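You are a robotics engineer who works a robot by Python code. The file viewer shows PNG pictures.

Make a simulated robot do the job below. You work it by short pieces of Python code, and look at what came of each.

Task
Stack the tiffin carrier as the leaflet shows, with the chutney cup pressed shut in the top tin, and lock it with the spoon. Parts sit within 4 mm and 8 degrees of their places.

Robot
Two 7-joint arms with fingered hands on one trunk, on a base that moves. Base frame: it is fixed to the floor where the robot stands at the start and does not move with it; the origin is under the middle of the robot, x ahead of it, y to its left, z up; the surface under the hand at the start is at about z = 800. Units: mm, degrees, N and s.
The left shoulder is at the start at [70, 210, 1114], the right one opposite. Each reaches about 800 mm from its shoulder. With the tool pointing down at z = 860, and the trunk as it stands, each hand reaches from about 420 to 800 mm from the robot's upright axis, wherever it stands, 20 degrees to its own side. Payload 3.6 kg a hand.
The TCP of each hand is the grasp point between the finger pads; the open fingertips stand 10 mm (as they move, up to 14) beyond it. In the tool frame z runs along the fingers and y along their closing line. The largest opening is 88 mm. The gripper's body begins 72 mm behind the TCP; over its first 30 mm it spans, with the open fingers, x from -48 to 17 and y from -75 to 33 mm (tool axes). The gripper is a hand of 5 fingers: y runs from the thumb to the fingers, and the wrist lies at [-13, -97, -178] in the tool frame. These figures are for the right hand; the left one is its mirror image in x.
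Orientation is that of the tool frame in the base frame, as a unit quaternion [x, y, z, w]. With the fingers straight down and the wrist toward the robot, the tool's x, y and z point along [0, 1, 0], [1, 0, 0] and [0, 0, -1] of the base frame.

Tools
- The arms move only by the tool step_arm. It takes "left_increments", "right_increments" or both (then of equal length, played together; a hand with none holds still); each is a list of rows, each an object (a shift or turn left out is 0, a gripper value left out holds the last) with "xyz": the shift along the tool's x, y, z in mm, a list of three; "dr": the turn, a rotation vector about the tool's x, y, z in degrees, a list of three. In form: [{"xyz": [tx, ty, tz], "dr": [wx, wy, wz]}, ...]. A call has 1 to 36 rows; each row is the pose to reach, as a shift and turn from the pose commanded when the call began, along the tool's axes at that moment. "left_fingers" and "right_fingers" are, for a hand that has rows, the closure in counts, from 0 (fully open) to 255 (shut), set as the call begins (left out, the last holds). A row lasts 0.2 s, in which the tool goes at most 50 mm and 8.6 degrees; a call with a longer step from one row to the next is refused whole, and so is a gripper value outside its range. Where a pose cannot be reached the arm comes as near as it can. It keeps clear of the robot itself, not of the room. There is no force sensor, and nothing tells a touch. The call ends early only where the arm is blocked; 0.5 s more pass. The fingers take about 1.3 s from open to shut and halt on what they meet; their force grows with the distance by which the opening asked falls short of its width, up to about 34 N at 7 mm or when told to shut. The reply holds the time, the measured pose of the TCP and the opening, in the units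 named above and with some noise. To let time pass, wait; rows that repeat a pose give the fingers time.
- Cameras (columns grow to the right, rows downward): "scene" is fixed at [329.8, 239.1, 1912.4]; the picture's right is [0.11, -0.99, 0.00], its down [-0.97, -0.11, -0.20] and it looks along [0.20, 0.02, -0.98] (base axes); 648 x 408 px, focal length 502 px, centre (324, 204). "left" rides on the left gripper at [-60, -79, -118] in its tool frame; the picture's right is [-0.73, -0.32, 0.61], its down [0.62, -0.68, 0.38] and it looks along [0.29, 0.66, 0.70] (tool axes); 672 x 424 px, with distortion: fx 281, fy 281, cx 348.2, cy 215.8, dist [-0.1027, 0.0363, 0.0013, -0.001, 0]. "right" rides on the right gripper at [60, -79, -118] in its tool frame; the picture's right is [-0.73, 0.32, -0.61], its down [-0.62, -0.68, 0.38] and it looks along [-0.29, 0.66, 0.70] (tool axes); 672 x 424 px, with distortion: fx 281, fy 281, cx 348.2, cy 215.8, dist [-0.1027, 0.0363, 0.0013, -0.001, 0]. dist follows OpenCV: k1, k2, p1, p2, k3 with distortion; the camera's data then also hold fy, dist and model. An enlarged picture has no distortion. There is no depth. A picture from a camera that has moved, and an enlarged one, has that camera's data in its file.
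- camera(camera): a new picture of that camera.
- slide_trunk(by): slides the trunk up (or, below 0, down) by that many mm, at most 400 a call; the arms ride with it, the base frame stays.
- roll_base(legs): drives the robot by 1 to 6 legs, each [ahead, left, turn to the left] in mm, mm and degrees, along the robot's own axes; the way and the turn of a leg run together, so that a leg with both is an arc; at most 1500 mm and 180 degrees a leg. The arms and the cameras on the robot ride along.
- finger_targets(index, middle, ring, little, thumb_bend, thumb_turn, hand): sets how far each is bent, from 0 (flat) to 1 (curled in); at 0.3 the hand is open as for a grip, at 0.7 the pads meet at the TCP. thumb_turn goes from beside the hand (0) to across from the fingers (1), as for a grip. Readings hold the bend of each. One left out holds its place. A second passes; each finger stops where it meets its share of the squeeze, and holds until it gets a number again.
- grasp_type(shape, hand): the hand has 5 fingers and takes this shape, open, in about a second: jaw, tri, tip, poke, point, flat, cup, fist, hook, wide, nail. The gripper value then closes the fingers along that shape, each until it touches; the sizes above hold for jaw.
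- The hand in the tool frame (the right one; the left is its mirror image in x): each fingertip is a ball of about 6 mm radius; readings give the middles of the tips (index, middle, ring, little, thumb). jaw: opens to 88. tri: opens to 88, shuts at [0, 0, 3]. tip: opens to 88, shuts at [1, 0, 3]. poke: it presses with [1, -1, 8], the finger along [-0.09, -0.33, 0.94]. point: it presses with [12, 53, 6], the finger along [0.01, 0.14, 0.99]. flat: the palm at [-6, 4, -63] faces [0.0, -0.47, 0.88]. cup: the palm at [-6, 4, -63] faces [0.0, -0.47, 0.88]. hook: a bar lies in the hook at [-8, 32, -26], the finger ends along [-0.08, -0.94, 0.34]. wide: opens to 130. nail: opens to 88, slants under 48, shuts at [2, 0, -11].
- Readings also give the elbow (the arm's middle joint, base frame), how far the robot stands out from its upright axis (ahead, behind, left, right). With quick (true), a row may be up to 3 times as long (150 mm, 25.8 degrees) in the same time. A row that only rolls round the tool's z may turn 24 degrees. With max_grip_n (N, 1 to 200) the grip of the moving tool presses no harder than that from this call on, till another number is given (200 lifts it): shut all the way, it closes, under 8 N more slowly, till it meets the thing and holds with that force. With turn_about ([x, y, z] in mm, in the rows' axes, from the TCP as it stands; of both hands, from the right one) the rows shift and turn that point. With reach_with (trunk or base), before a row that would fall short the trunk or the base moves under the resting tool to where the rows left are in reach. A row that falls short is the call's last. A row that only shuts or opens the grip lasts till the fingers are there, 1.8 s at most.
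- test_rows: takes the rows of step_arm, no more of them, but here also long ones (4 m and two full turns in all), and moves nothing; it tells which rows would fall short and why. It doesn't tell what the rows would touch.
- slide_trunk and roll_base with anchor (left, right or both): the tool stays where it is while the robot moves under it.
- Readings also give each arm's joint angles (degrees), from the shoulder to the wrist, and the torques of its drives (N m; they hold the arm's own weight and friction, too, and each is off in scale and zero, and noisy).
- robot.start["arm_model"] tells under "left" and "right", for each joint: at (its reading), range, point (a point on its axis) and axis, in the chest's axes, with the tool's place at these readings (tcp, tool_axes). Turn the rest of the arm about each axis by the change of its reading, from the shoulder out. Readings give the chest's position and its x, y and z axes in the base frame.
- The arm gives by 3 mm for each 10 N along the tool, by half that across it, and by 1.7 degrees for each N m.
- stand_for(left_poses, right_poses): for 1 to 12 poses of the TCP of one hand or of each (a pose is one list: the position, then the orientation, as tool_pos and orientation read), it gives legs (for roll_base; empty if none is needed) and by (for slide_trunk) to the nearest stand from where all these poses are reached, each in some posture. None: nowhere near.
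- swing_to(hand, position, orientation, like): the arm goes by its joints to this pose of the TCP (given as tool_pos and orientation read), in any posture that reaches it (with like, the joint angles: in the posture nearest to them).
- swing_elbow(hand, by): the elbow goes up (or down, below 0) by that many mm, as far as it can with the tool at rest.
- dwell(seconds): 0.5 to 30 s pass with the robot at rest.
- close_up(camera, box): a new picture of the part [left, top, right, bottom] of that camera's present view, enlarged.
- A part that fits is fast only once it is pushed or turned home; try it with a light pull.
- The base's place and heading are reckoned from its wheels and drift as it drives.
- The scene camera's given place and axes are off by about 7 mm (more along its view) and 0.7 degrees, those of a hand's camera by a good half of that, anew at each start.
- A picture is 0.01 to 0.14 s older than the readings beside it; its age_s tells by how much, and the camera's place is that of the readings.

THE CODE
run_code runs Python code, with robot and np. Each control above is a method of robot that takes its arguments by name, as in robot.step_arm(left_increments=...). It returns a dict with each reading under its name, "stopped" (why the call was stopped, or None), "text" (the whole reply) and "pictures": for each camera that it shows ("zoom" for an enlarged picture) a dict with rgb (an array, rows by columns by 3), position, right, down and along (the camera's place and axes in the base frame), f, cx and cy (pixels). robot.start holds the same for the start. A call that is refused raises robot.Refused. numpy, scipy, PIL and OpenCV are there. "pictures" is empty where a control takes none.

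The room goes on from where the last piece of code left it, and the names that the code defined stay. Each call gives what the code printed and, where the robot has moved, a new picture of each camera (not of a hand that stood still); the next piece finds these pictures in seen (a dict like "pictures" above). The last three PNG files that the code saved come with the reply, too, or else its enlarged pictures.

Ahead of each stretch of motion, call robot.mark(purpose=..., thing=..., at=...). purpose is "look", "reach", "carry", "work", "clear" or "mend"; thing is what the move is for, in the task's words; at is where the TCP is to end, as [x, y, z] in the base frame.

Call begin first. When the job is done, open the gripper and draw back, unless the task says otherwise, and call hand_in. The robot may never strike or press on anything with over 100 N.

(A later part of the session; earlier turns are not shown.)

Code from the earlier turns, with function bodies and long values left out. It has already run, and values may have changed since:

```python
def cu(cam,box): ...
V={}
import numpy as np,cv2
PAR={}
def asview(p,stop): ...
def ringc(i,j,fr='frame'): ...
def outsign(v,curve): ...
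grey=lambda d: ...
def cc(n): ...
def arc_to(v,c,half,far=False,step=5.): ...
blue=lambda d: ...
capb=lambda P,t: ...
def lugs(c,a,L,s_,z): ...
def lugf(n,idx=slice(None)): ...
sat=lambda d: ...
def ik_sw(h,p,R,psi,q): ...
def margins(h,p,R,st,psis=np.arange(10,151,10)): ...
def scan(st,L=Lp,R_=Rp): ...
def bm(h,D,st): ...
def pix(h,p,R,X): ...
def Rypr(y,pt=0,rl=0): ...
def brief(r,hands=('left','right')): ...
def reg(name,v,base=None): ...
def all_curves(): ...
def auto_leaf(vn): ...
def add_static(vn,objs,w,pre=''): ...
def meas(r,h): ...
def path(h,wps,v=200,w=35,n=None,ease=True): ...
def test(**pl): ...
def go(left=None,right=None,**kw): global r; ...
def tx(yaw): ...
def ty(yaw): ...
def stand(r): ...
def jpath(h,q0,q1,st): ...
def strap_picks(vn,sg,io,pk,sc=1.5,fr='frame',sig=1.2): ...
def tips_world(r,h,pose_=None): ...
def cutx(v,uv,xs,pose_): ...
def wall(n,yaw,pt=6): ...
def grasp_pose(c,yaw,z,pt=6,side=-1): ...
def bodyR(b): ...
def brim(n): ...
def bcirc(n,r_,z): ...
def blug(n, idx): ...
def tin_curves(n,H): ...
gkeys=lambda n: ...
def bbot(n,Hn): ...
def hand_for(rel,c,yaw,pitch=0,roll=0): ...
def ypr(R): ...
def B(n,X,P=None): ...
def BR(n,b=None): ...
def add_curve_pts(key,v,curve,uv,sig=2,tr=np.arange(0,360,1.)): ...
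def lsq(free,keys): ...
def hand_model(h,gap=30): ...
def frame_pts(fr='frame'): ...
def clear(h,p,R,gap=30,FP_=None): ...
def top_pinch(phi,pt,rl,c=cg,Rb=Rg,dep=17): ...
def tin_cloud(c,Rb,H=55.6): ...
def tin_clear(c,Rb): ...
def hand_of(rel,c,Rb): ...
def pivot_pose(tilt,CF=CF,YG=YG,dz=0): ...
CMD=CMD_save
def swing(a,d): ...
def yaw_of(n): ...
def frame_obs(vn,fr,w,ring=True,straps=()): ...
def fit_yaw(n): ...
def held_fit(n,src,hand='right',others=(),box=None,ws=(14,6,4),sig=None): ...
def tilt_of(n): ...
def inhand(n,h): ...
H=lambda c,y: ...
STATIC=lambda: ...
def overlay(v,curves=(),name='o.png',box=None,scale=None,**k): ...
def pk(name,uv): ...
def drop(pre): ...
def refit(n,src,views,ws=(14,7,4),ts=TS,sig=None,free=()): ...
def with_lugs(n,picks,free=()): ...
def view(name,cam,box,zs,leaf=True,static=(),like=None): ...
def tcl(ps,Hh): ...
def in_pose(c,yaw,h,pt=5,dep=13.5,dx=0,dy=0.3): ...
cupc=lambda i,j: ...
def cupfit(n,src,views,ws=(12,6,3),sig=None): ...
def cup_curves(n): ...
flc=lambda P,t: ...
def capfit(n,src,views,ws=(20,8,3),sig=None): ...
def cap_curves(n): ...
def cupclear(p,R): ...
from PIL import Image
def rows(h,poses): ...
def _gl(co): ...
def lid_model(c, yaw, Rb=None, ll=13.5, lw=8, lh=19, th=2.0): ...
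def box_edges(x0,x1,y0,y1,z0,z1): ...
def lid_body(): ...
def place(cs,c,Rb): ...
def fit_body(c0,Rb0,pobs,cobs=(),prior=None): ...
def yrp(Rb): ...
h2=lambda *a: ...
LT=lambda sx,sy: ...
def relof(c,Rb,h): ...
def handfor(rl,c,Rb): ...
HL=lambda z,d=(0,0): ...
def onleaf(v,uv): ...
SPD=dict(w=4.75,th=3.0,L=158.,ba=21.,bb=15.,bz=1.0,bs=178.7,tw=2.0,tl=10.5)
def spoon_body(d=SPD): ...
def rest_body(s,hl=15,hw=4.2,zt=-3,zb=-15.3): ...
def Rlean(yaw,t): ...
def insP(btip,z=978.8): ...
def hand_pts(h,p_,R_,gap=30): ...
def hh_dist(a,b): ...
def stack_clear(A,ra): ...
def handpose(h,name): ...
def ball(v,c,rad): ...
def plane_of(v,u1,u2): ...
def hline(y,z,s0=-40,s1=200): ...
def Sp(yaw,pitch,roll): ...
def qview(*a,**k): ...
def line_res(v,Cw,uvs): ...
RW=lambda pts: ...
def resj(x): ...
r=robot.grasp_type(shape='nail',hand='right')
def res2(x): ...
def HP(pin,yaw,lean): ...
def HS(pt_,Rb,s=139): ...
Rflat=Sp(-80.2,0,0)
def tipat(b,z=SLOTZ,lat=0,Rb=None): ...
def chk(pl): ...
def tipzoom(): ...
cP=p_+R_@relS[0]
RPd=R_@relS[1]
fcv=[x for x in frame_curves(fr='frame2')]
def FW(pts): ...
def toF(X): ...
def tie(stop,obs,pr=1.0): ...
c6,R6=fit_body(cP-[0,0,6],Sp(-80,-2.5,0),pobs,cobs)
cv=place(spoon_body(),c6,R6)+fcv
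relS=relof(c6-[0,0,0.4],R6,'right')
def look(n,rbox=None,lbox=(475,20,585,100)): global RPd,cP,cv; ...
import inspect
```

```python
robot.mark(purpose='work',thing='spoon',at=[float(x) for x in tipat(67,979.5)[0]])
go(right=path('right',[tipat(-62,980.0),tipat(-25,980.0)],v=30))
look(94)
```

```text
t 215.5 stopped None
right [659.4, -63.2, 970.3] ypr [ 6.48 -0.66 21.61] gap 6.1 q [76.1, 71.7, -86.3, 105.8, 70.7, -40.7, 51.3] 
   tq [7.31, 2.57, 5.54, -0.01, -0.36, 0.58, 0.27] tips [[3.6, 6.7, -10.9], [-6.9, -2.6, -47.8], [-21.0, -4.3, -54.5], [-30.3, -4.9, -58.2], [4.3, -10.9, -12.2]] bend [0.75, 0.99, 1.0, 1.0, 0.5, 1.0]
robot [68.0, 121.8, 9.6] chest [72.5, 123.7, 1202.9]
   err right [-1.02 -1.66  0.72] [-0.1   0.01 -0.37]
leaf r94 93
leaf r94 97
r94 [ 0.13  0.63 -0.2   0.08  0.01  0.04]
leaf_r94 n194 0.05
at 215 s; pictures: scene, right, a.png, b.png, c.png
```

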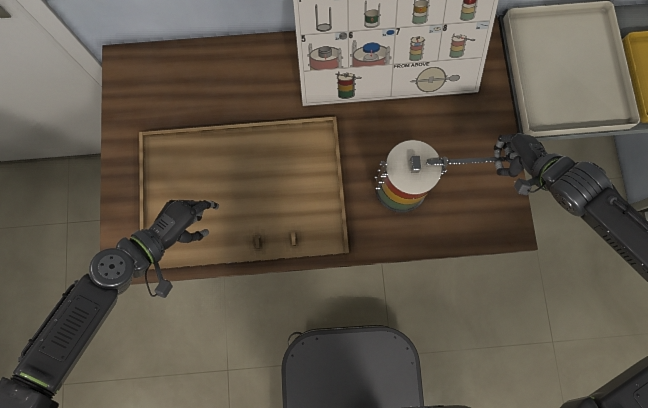

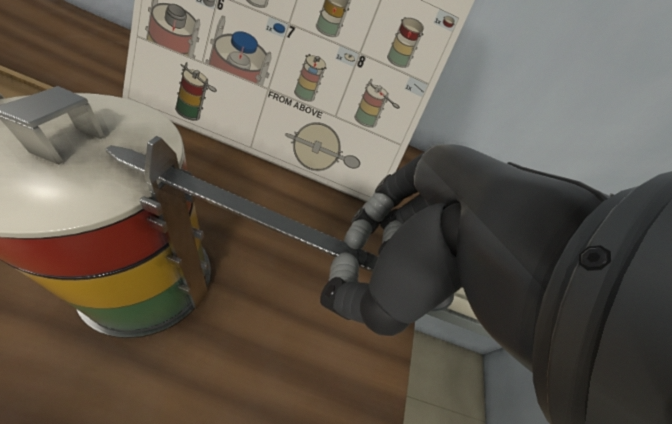

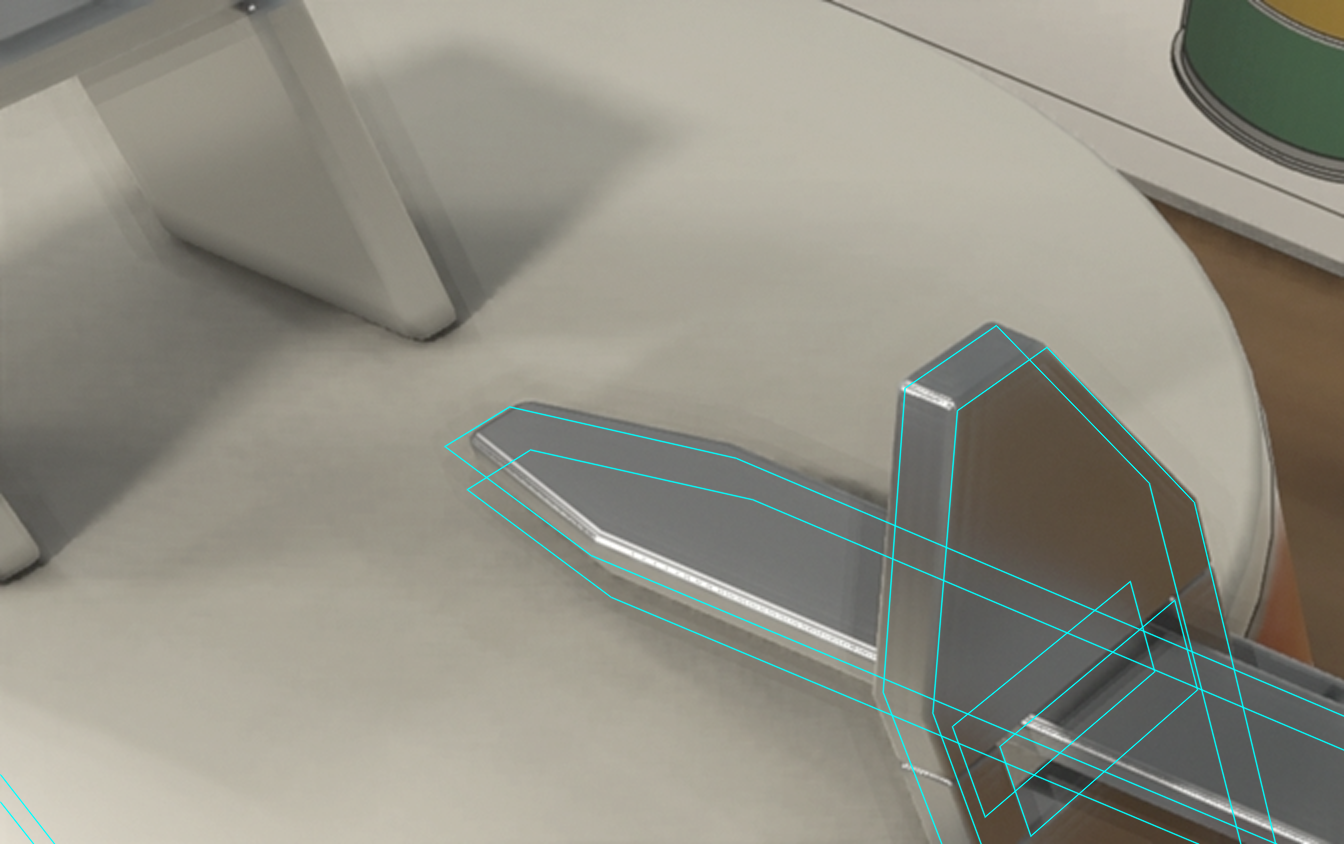

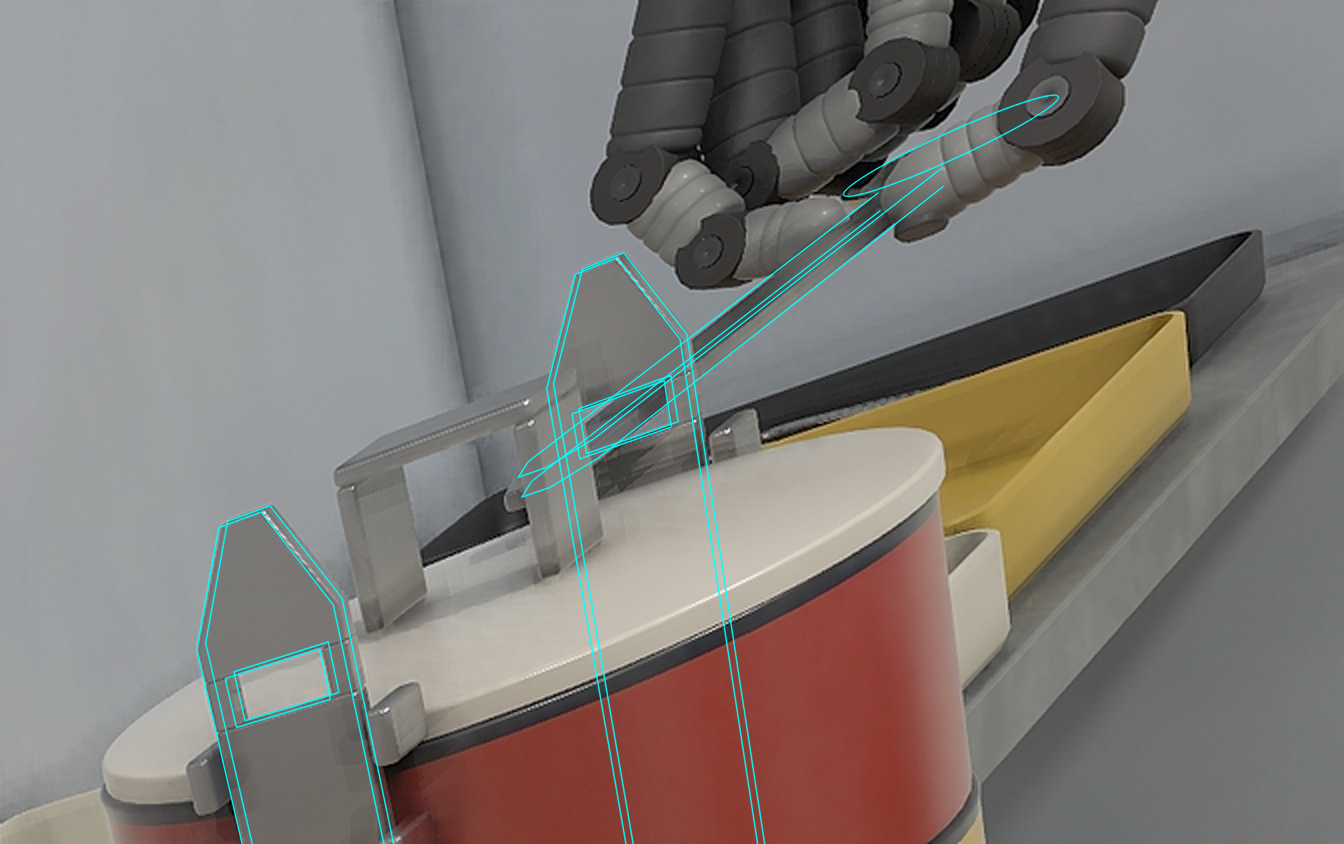

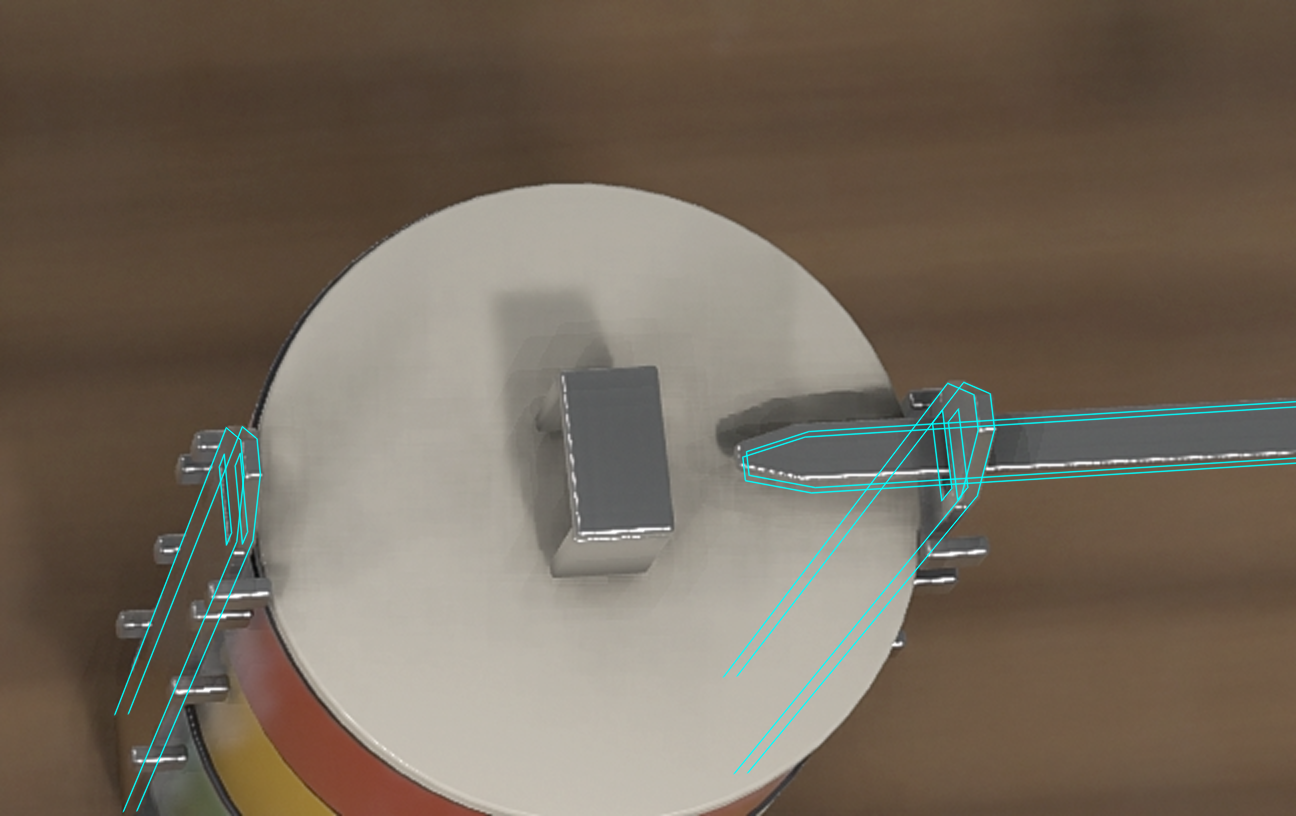

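```python
print([np.round(c[[0,len(c)//2,-1]],1).tolist() for c in spoon_body()][:6])
for k in ('r94a','l94a','s94'):
    im=Image.fromarray(V[k]['rgb']); im=im.resize((im.width*2,im.height*2),Image.LANCZOS); im.save({'r94a':'a.png','l94a':'b.png','s94':'c.png'}[k])
```

```text
[[[158.3, 4.8, 0.0], [0.0, -2.0, 0.0], [158.3, -4.8, 0.0]], [[158.3, 4.8, -3.0], [0.0, -2.0, -3.0], [158.3, -4.8, -3.0]], [[199.3, 0.0, 0.6], [157.3, 0.0, 0.6], [199.3, -0.0, 0.6]]]
at 215 s; pictures: a.png, b.png, c.png
```

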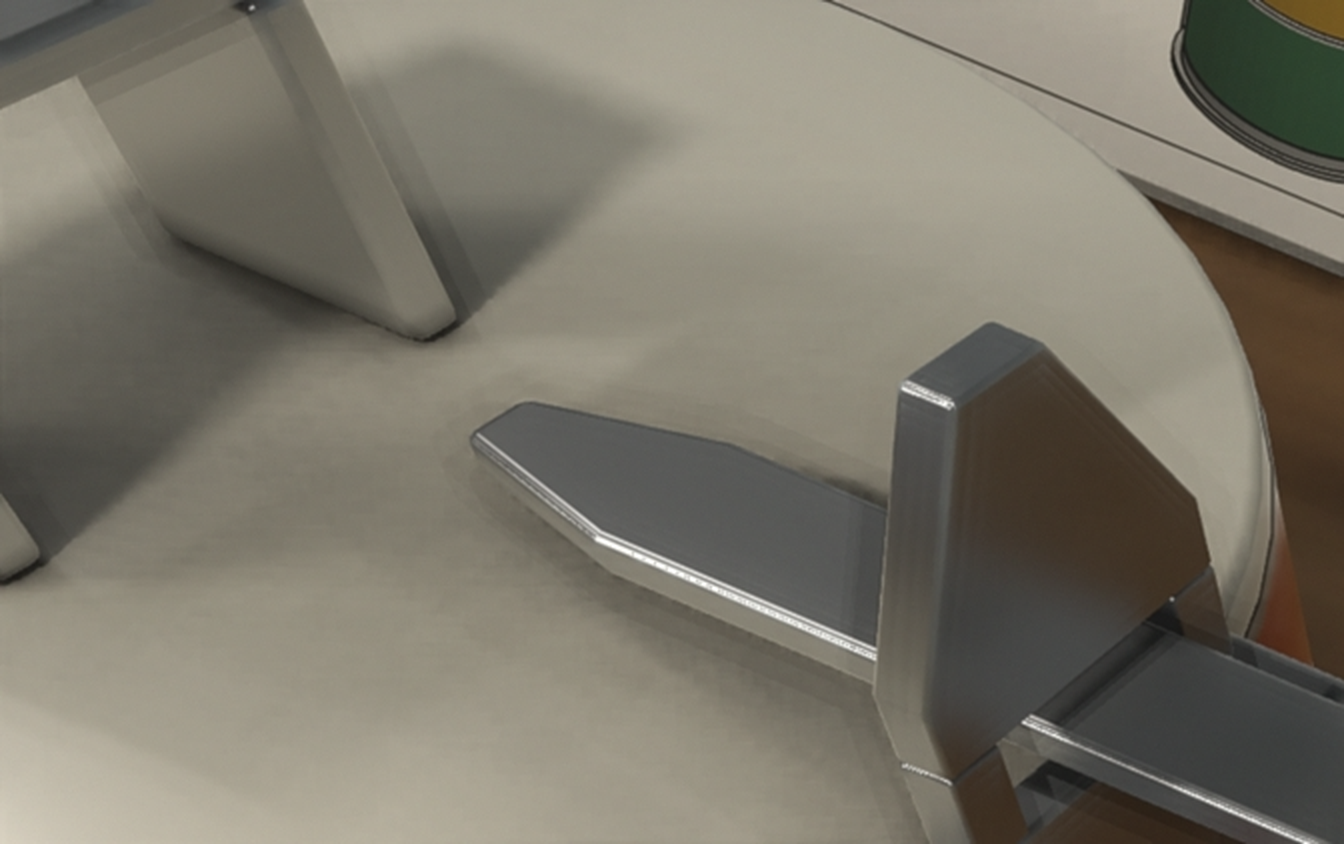

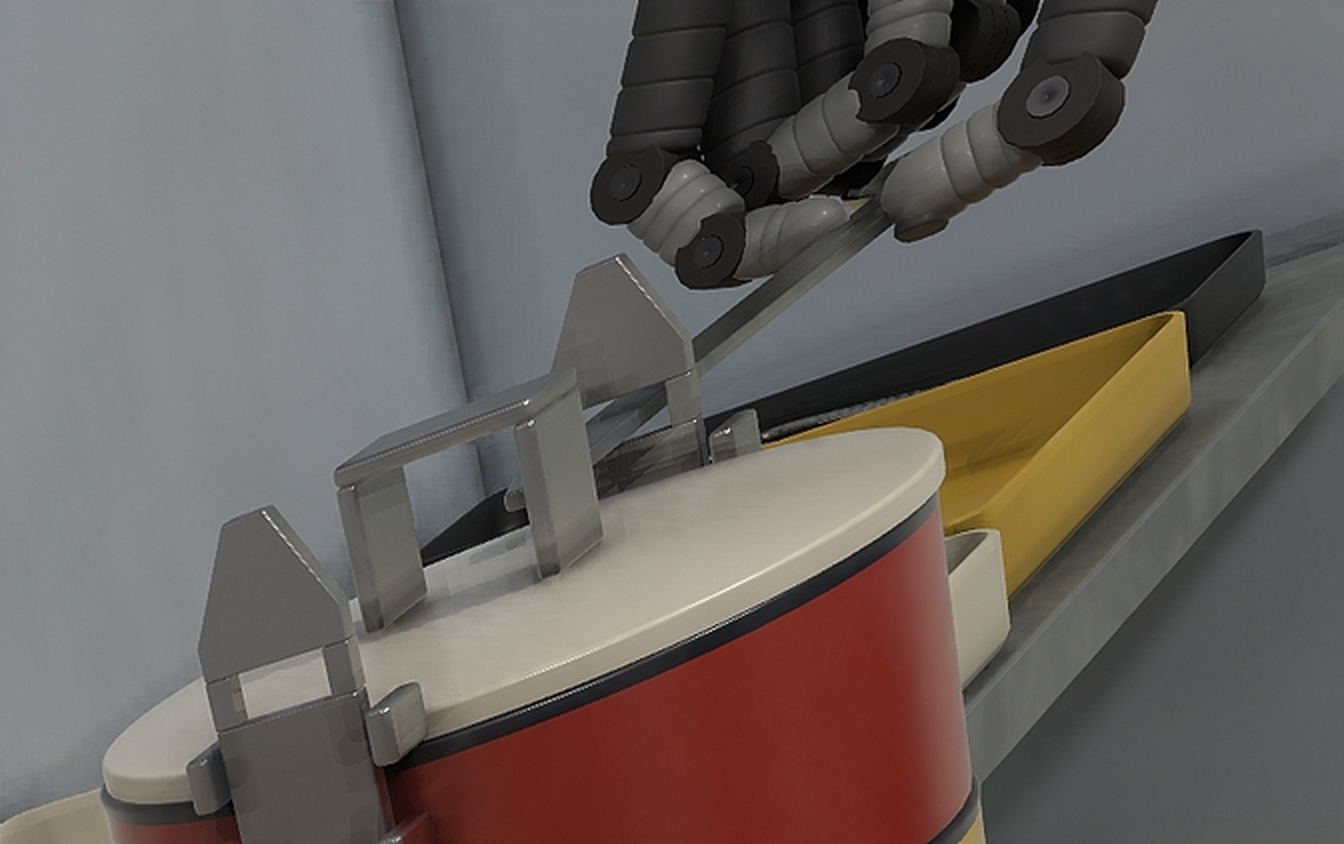

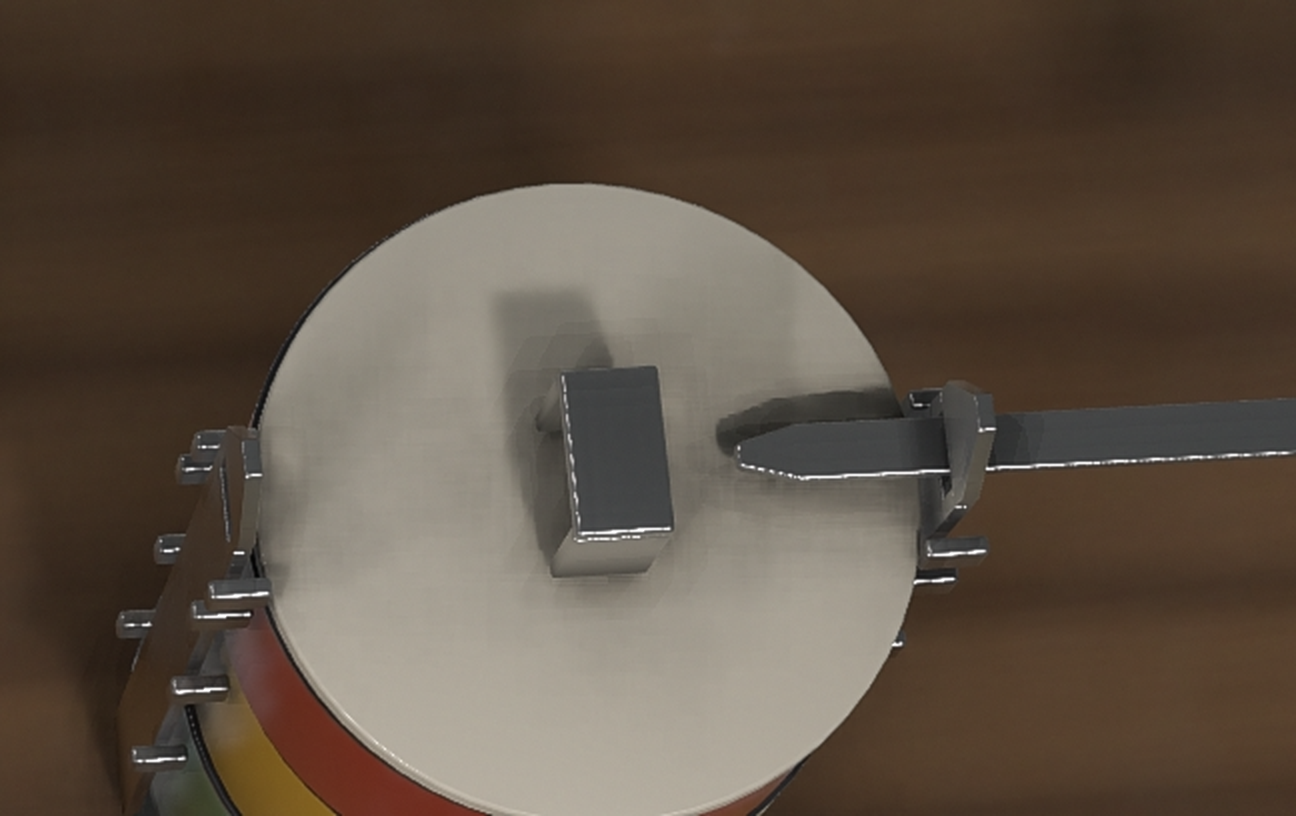

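```python
print(SPD); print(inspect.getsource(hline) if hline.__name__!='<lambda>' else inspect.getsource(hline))
w0=SPD['w']; tl=SPD['tl']
pobs=[('r94a',[tl,-w0,0],h2(596,535)),('r94a',[tl,w0,0],h2(735,443)),('s94',[tl,w0,0],h2(797,423)),('s94',[tl,-w0,0],h2(803,480))]
cobs=[('r94a',hline(-w0,0,0,157),[h2(750,601),h2(875,653),h2(1100,750),h2(1300,839)]),
      ('r94a',hline(w0,0,0,157),[h2(800,472),h2(880,506)]),
      ('s94',hline(w0,0,0,157),[h2(850,420),h2(1100,408),h2(1280,399)]),
      ('s94',hline(-w0,0,0,157),[h2(850,479),h2(1100,466),h2(1280,457)]),
      ('l94a',hline(w0,0,0,157),[h2(700,335),h2(800,254),h2(860,207)]),
      ('l94a',hline(-w0,-3,0,157),[h2(700,371),h2(800,299),h2(880,238)])]
c94,R94=fit_body(cP,RPd,pobs,cobs,prior=[5,5,5,3,3,3])
for s in (0,35,70,139,199):
    print(s,np.round(toF(c94+R94@[s,0,-1.5]),2),np.round(toF(cP+RPd@[s,0,-1.5]),2))
print(yrp(R94))
cv2=place(spoon_body(),c94,R94)+fcv
overlay(V['r94a'],cv2,'a.png',[0,0,672,424],2); overlay(V['l94a'],cv2,'b.png',[0,0,672,424],2); overlay(V['s94'],cv2,'c.png',[0,0,648,408],2)
```

```text
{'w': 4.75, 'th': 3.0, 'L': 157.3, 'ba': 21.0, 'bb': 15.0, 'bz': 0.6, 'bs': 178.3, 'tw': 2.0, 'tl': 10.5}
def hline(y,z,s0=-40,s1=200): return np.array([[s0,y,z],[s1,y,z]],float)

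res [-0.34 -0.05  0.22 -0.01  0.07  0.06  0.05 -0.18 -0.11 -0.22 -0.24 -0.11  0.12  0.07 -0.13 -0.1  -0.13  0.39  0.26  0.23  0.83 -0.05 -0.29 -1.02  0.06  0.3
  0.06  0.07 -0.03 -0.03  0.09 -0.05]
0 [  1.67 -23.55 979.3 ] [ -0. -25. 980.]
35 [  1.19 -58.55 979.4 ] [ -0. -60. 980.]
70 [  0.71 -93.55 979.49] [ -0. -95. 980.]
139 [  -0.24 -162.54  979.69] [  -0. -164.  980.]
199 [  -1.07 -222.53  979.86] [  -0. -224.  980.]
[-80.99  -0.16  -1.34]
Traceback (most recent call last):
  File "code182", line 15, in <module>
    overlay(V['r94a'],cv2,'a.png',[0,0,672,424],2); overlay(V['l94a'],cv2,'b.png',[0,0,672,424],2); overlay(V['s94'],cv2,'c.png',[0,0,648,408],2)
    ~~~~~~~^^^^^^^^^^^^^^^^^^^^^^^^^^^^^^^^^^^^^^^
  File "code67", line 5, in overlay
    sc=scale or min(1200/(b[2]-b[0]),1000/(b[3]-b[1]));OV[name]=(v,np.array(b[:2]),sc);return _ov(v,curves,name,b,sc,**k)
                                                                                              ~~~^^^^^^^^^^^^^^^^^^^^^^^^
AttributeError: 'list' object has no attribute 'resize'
at 215 s; pictures: none, as the robot has not moved
```

```python
import cv2
relS_old=relS
relS=relof(c94,R94,'right')
print(yrp(Rflat))
p1=tipat(5,979.3); p2=tipat(50,979.3)
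print(CMD['right'][0],p1[0],p2[0])
print(margins('right',*tipat(68,979.3),r) if False else '')
test(right=path('right',[p1,p2,tipat(68,979.3)],v=40))
```

```text
[-80.2   0.    0. ]
[660.42 -61.54 969.58] [656.02 -33.26 969.28] [648.36  11.09 969.28]

every row is in reach
right fingertips at the last pose, as now bent (base frame): [[651.0, 28.0, 982.0], [644.0, 3.0, 1012.0], [644.0, -12.0, 1012.0], [644.0, -22.0, 1012.0], [633.0, 26.0, 982.0]]
at 215 s; pictures: scene
```

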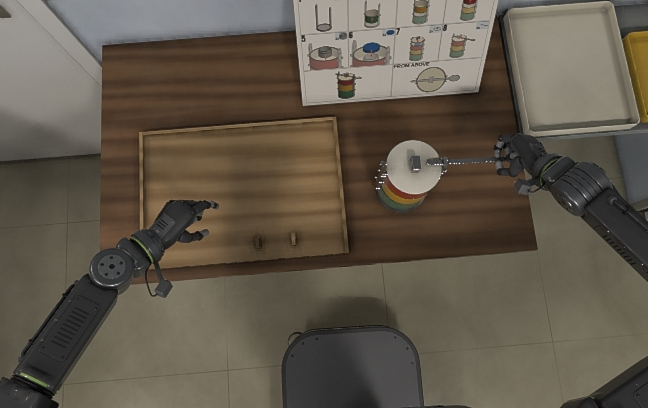

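```python
go(right=path('right',[p1,p2],v=40))
look(95,rbox=(20,90,220,216))
```

```text
t 218.1 stopped None
right [647.5, 11.0, 970.2] ypr [ 7.55 -1.95 21.76] gap 4.6 q [76.0, 64.3, -86.7, 111.0, 57.2, -44.5, 67.5] 
   tq [8.56, 2.03, 5.7, 0.58, -0.31, 0.82, 0.21] tips [[2.3, 6.1, -10.6], [-6.9, -2.6, -47.8], [-21.0, -4.3, -54.5], [-30.3, -4.9, -58.2], [3.0, -9.9, -10.7]] bend [0.75, 0.99, 1.0, 1.0, 0.5, 1.0]
robot [68.0, 121.8, 9.6] chest [72.7, 123.7, 1203.6]
   err right [-0.86 -0.09  0.92] [-0.17  0.05 -0.1 ]
leaf r95 110
leaf r95 113
r95 [-0.16  1.39  0.24  0.17 -0.01  0.13]
leaf_r95 n226 0.05
at 218 s; pictures: scene, right, a.png, b.png, c.png
```

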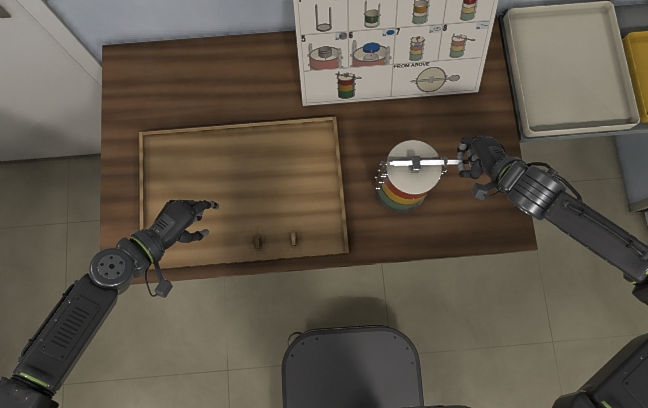

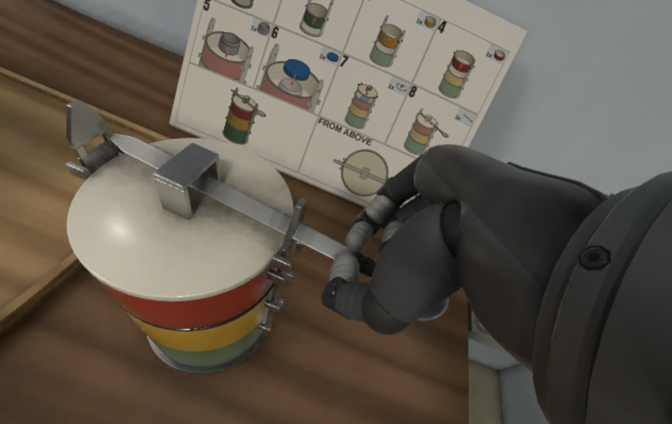

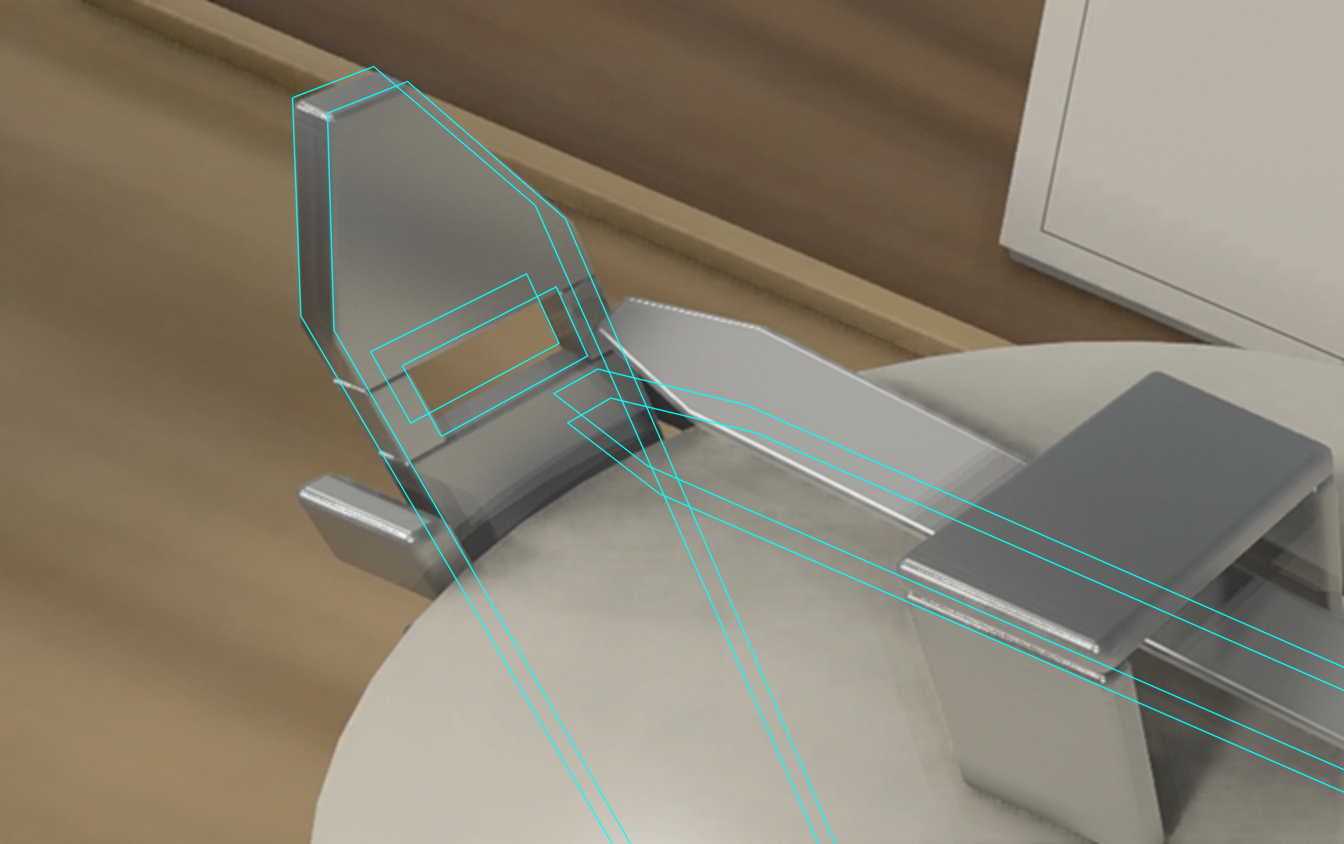

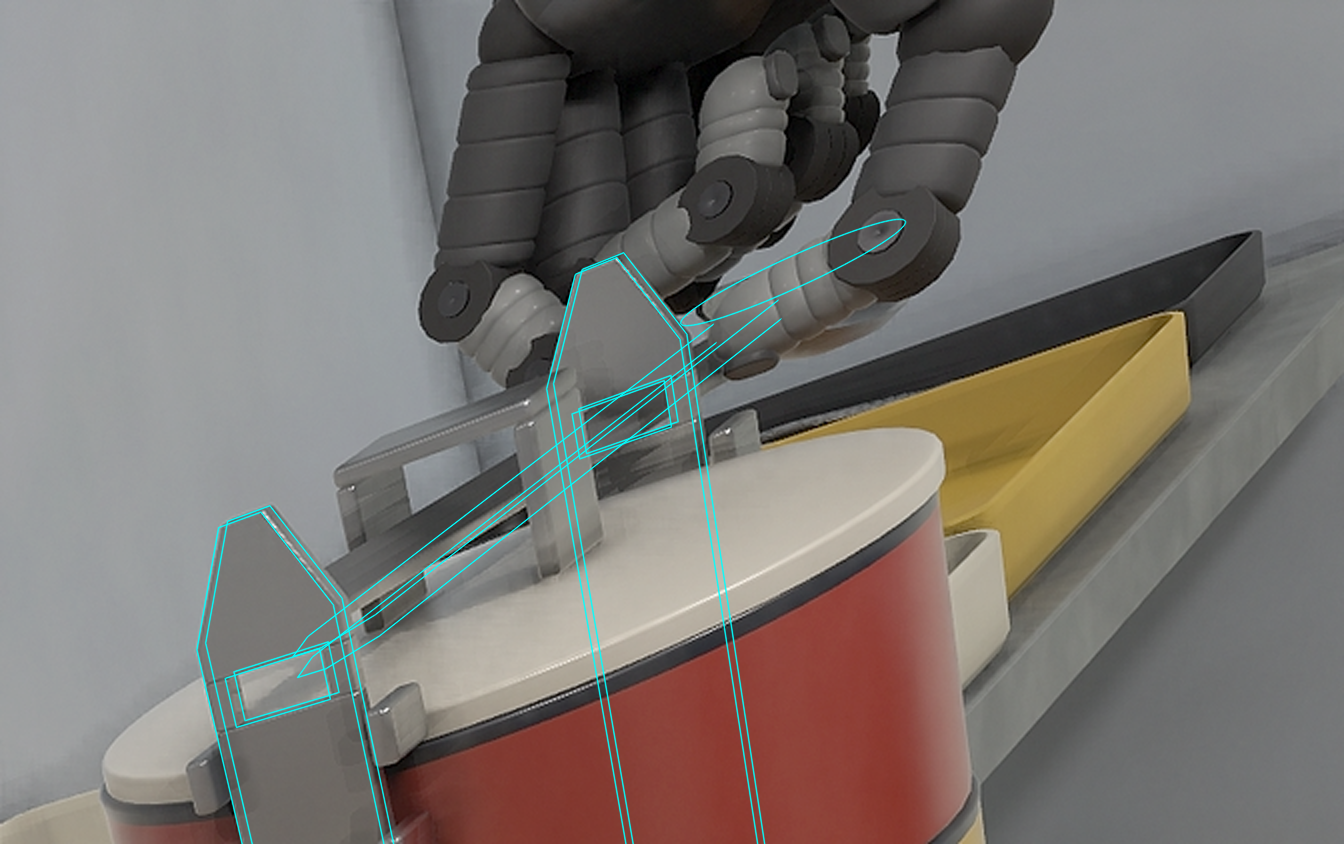

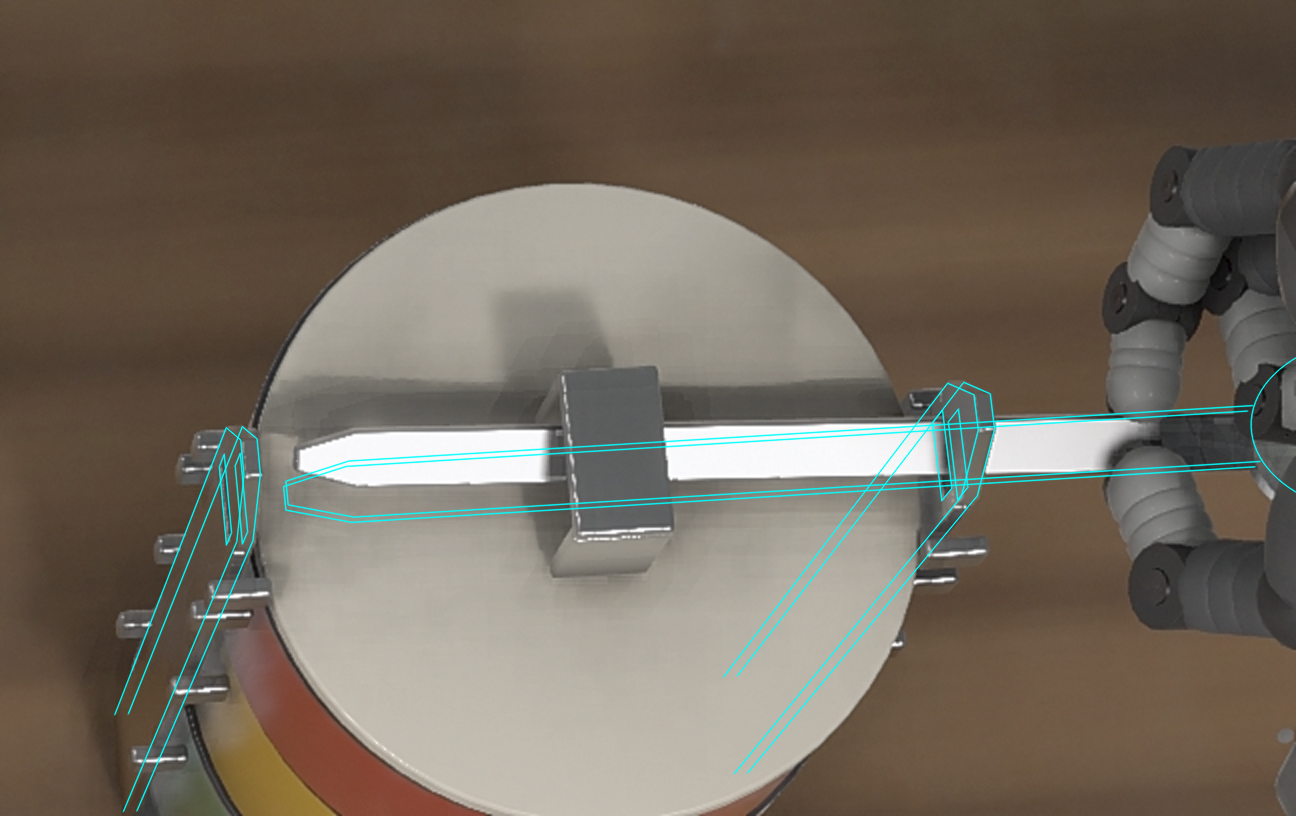

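```python
V['r95b']=asview(cu('right',[200,170,400,296]),'r95')
V['s95b']=asview(cu('scene',[420,130,528,198]),'s0')
def raw(k,f):
    im=Image.fromarray(V[k]['rgb']); im=im.resize((im.width*2,im.height*2),Image.LANCZOS); im.save(f)
raw('r95a','a.png'); raw('r95b','b.png'); raw('l95a','c.png')
```

```text
at 218 s; pictures: a.png, b.png, c.png
```

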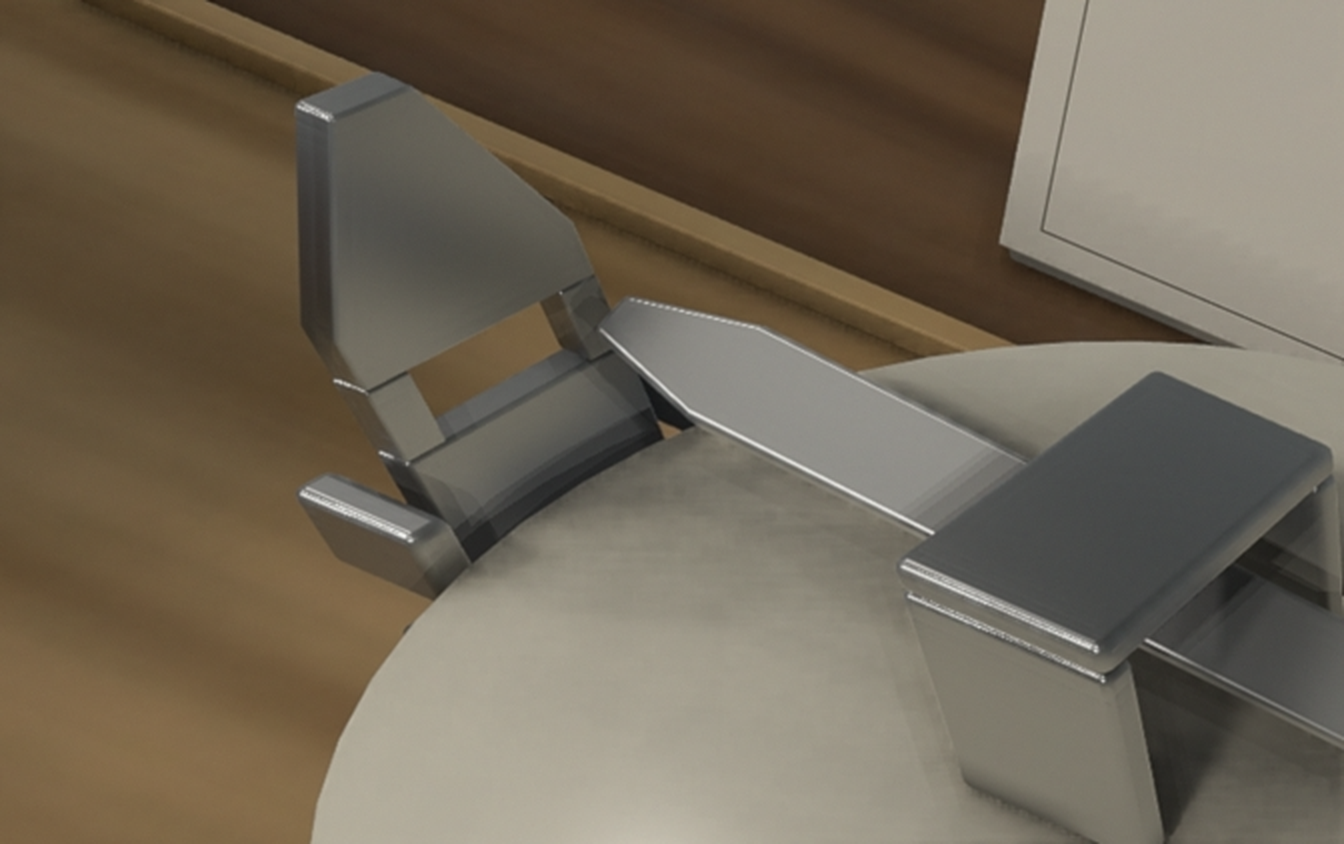

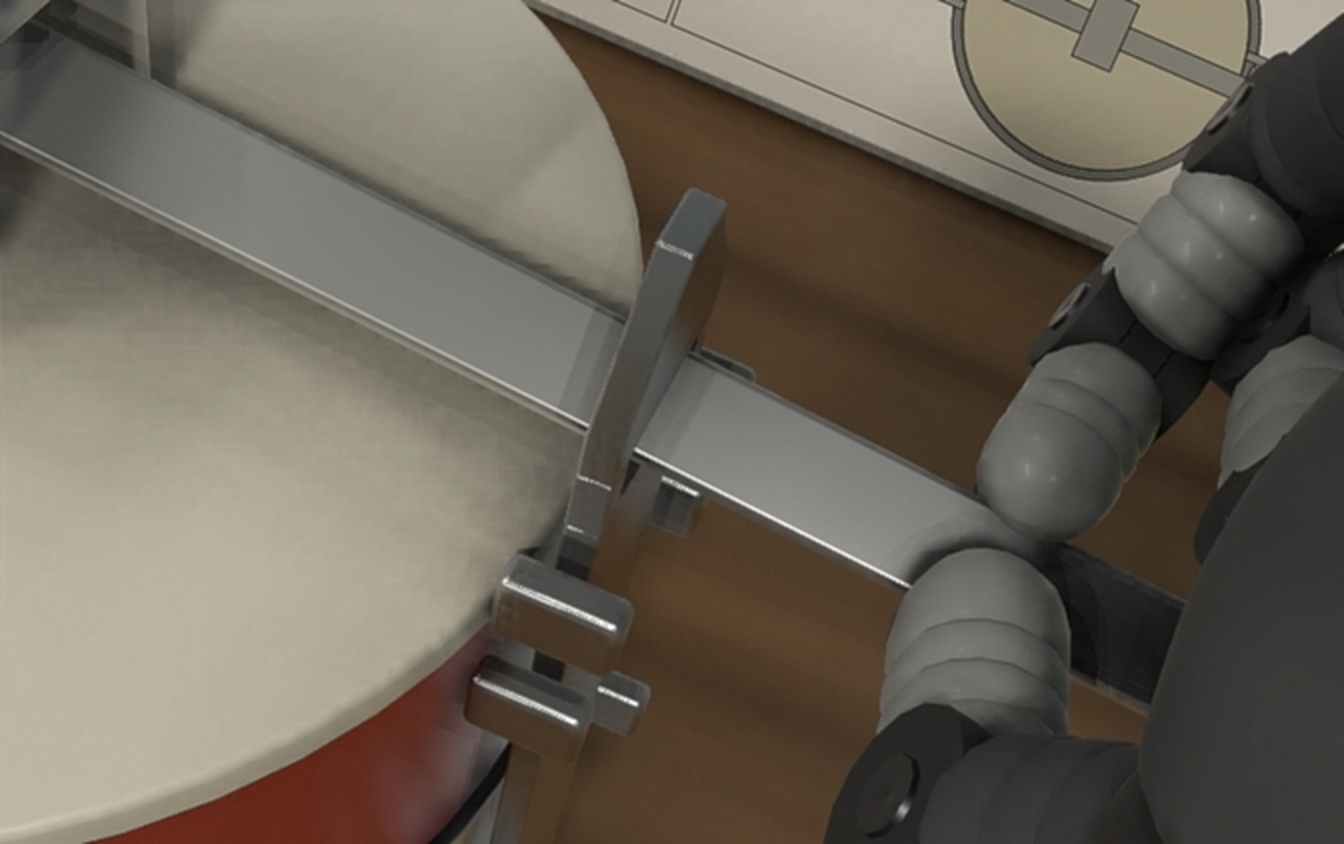

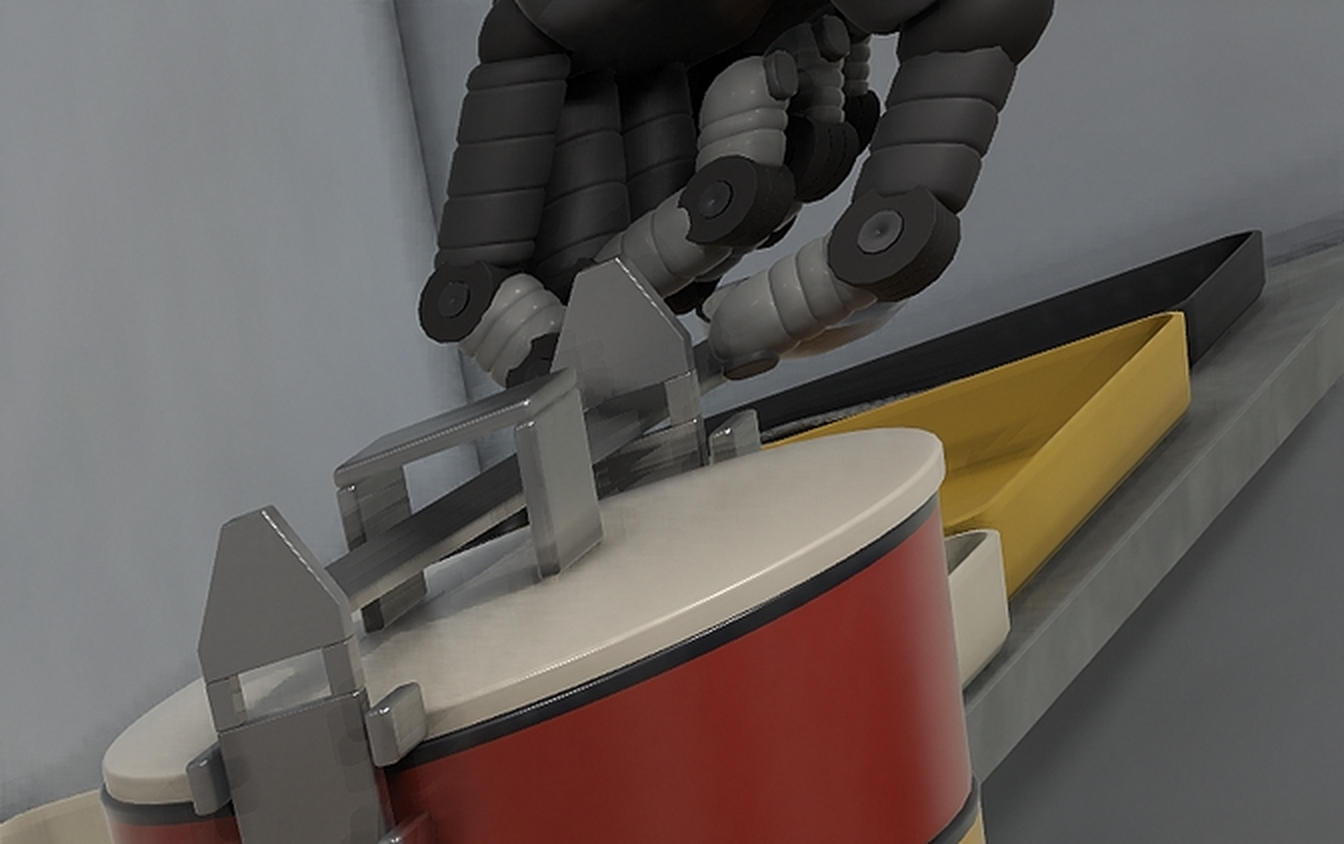

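```python
tw=SPD['tw']
pobs=[('r95a',[tl,-w0,0],h2(692,414)),('r95a',[tl,w0,0],h2(762,327)),('r95a',[0,-tw,0],h2(599,331)),('r95a',[0,tw,0],h2(629,296)),
      ('s95',[tl,w0,0],h2(357,430)),('s95',[tl,-w0,0],h2(357,486))]
cobs=[('r95a',hline(-w0,0,0,157),[h2(800,469),h2(925,530),h2(1160,649),h2(1330,734)]),
      ('r95a',hline(w0,0,0,157),[h2(860,374),h2(1020,458),h2(1330,621)]),
      ('r95b',hline(-w0,0,0,157),[h2(20,143),h2(300,283),h2(580,426),h2(650,459),h2(895,580)]),
      ('r95b',hline(w0,0,0,157),[h2(100,52),h2(400,205),h2(615,316),h2(720,367),h2(970,494),h2(1100,558),h2(1175,598)]),
      ('s95',hline(w0,0,0,157),[h2(400,429),h2(700,423),h2(900,419),h2(1100,416)]),
      ('s95',hline(-w0,0,0,157),[h2(400,486),h2(700,481),h2(900,477),h2(1100,473)]),
      ('l95a',hline(w0,0,0,157),[h2(335,566),h2(420,512),h2(510,458)]),
      ('l95a',hline(-w0,-3,0,157),[h2(370,603),h2(450,553),h2(515,514)]),
      ('l95a',hline(-w0,0,0,157),[h2(360,588),h2(450,535),h2(515,494)])]
c95,R95=fit_body(cP,RPd,pobs,cobs,prior=[10,10,10,30,30,30])
for s in (0,50,107,139,199):
    print(s,np.round(toF(c95+R95@[s,0,-1.5]),2),np.round(toF(cP+RPd@[s,0,-1.5]),2))
print(yrp(R95))
p_,R_=meas(r,'right')
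for t in r['right_fingertips']:
    X=p_+R_@np.array(t); print(np.round(toF(X),1), np.round(R95.T@(X-c95),1))
cvs=place(spoon_body(),c95,R95)+fcv
overlay(V['r95b'],cvs,'a.png',[0,0,672,424],2); overlay(V['l95a'],cvs,'b.png',[0,0,672,424],2); overlay(V['s95b'],cvs,'c.png',[0,0,648,408],2)
```

```text
res [-0.49 -0.04  1.26  0.48 -0.79 -0.27  0.09 -0.16  0.19 -0.39  0.2   0.08 -0.08 -0.21 -0.12 -0.13 -0.08  0.17  0.68 -0.19 -0.21 -0.02 -0.17 -0.3  -0.12 -0.01
  0.17  0.02  0.07 -0.05  0.1   0.35  0.21  0.11  0.18  0.04  0.09  0.01 -0.07  0.18 -0.13  0.08 -0.29 -0.17  0.2  -0.44  0.15  0.11  0.09 -0.01  0.1   0.04
 -0.12 -0.01]
0 [  4.65  49.02 984.24] [ -0.   50.  979.3]
50 [  3.1   -0.9  981.83] [ -0.   -0.  979.3]
107 [  1.33 -57.81 979.07] [ -0.  -57.  979.3]
139 [  0.34 -89.75 977.53] [ -0.  -89.  979.3]
199 [  -1.53 -149.66  974.63] [  -0.  -149.   979.3]
[-81.98   2.77  18.08]
[  8.7 -90.6 981.1] [139.4   9.1  -0.7]
[  -1.9 -112.5 1011.9] [160.1   9.5  32.7]
[  -4.3 -128.  1012.9] [175.6   8.3  34.9]
[  -5.3 -138.  1012.8] [185.6   7.8  35.5]
[ -7.3 -89.3 980.9] [138.7  -6.2   4.1]
at 218 s; pictures: a.png, b.png, c.png
```

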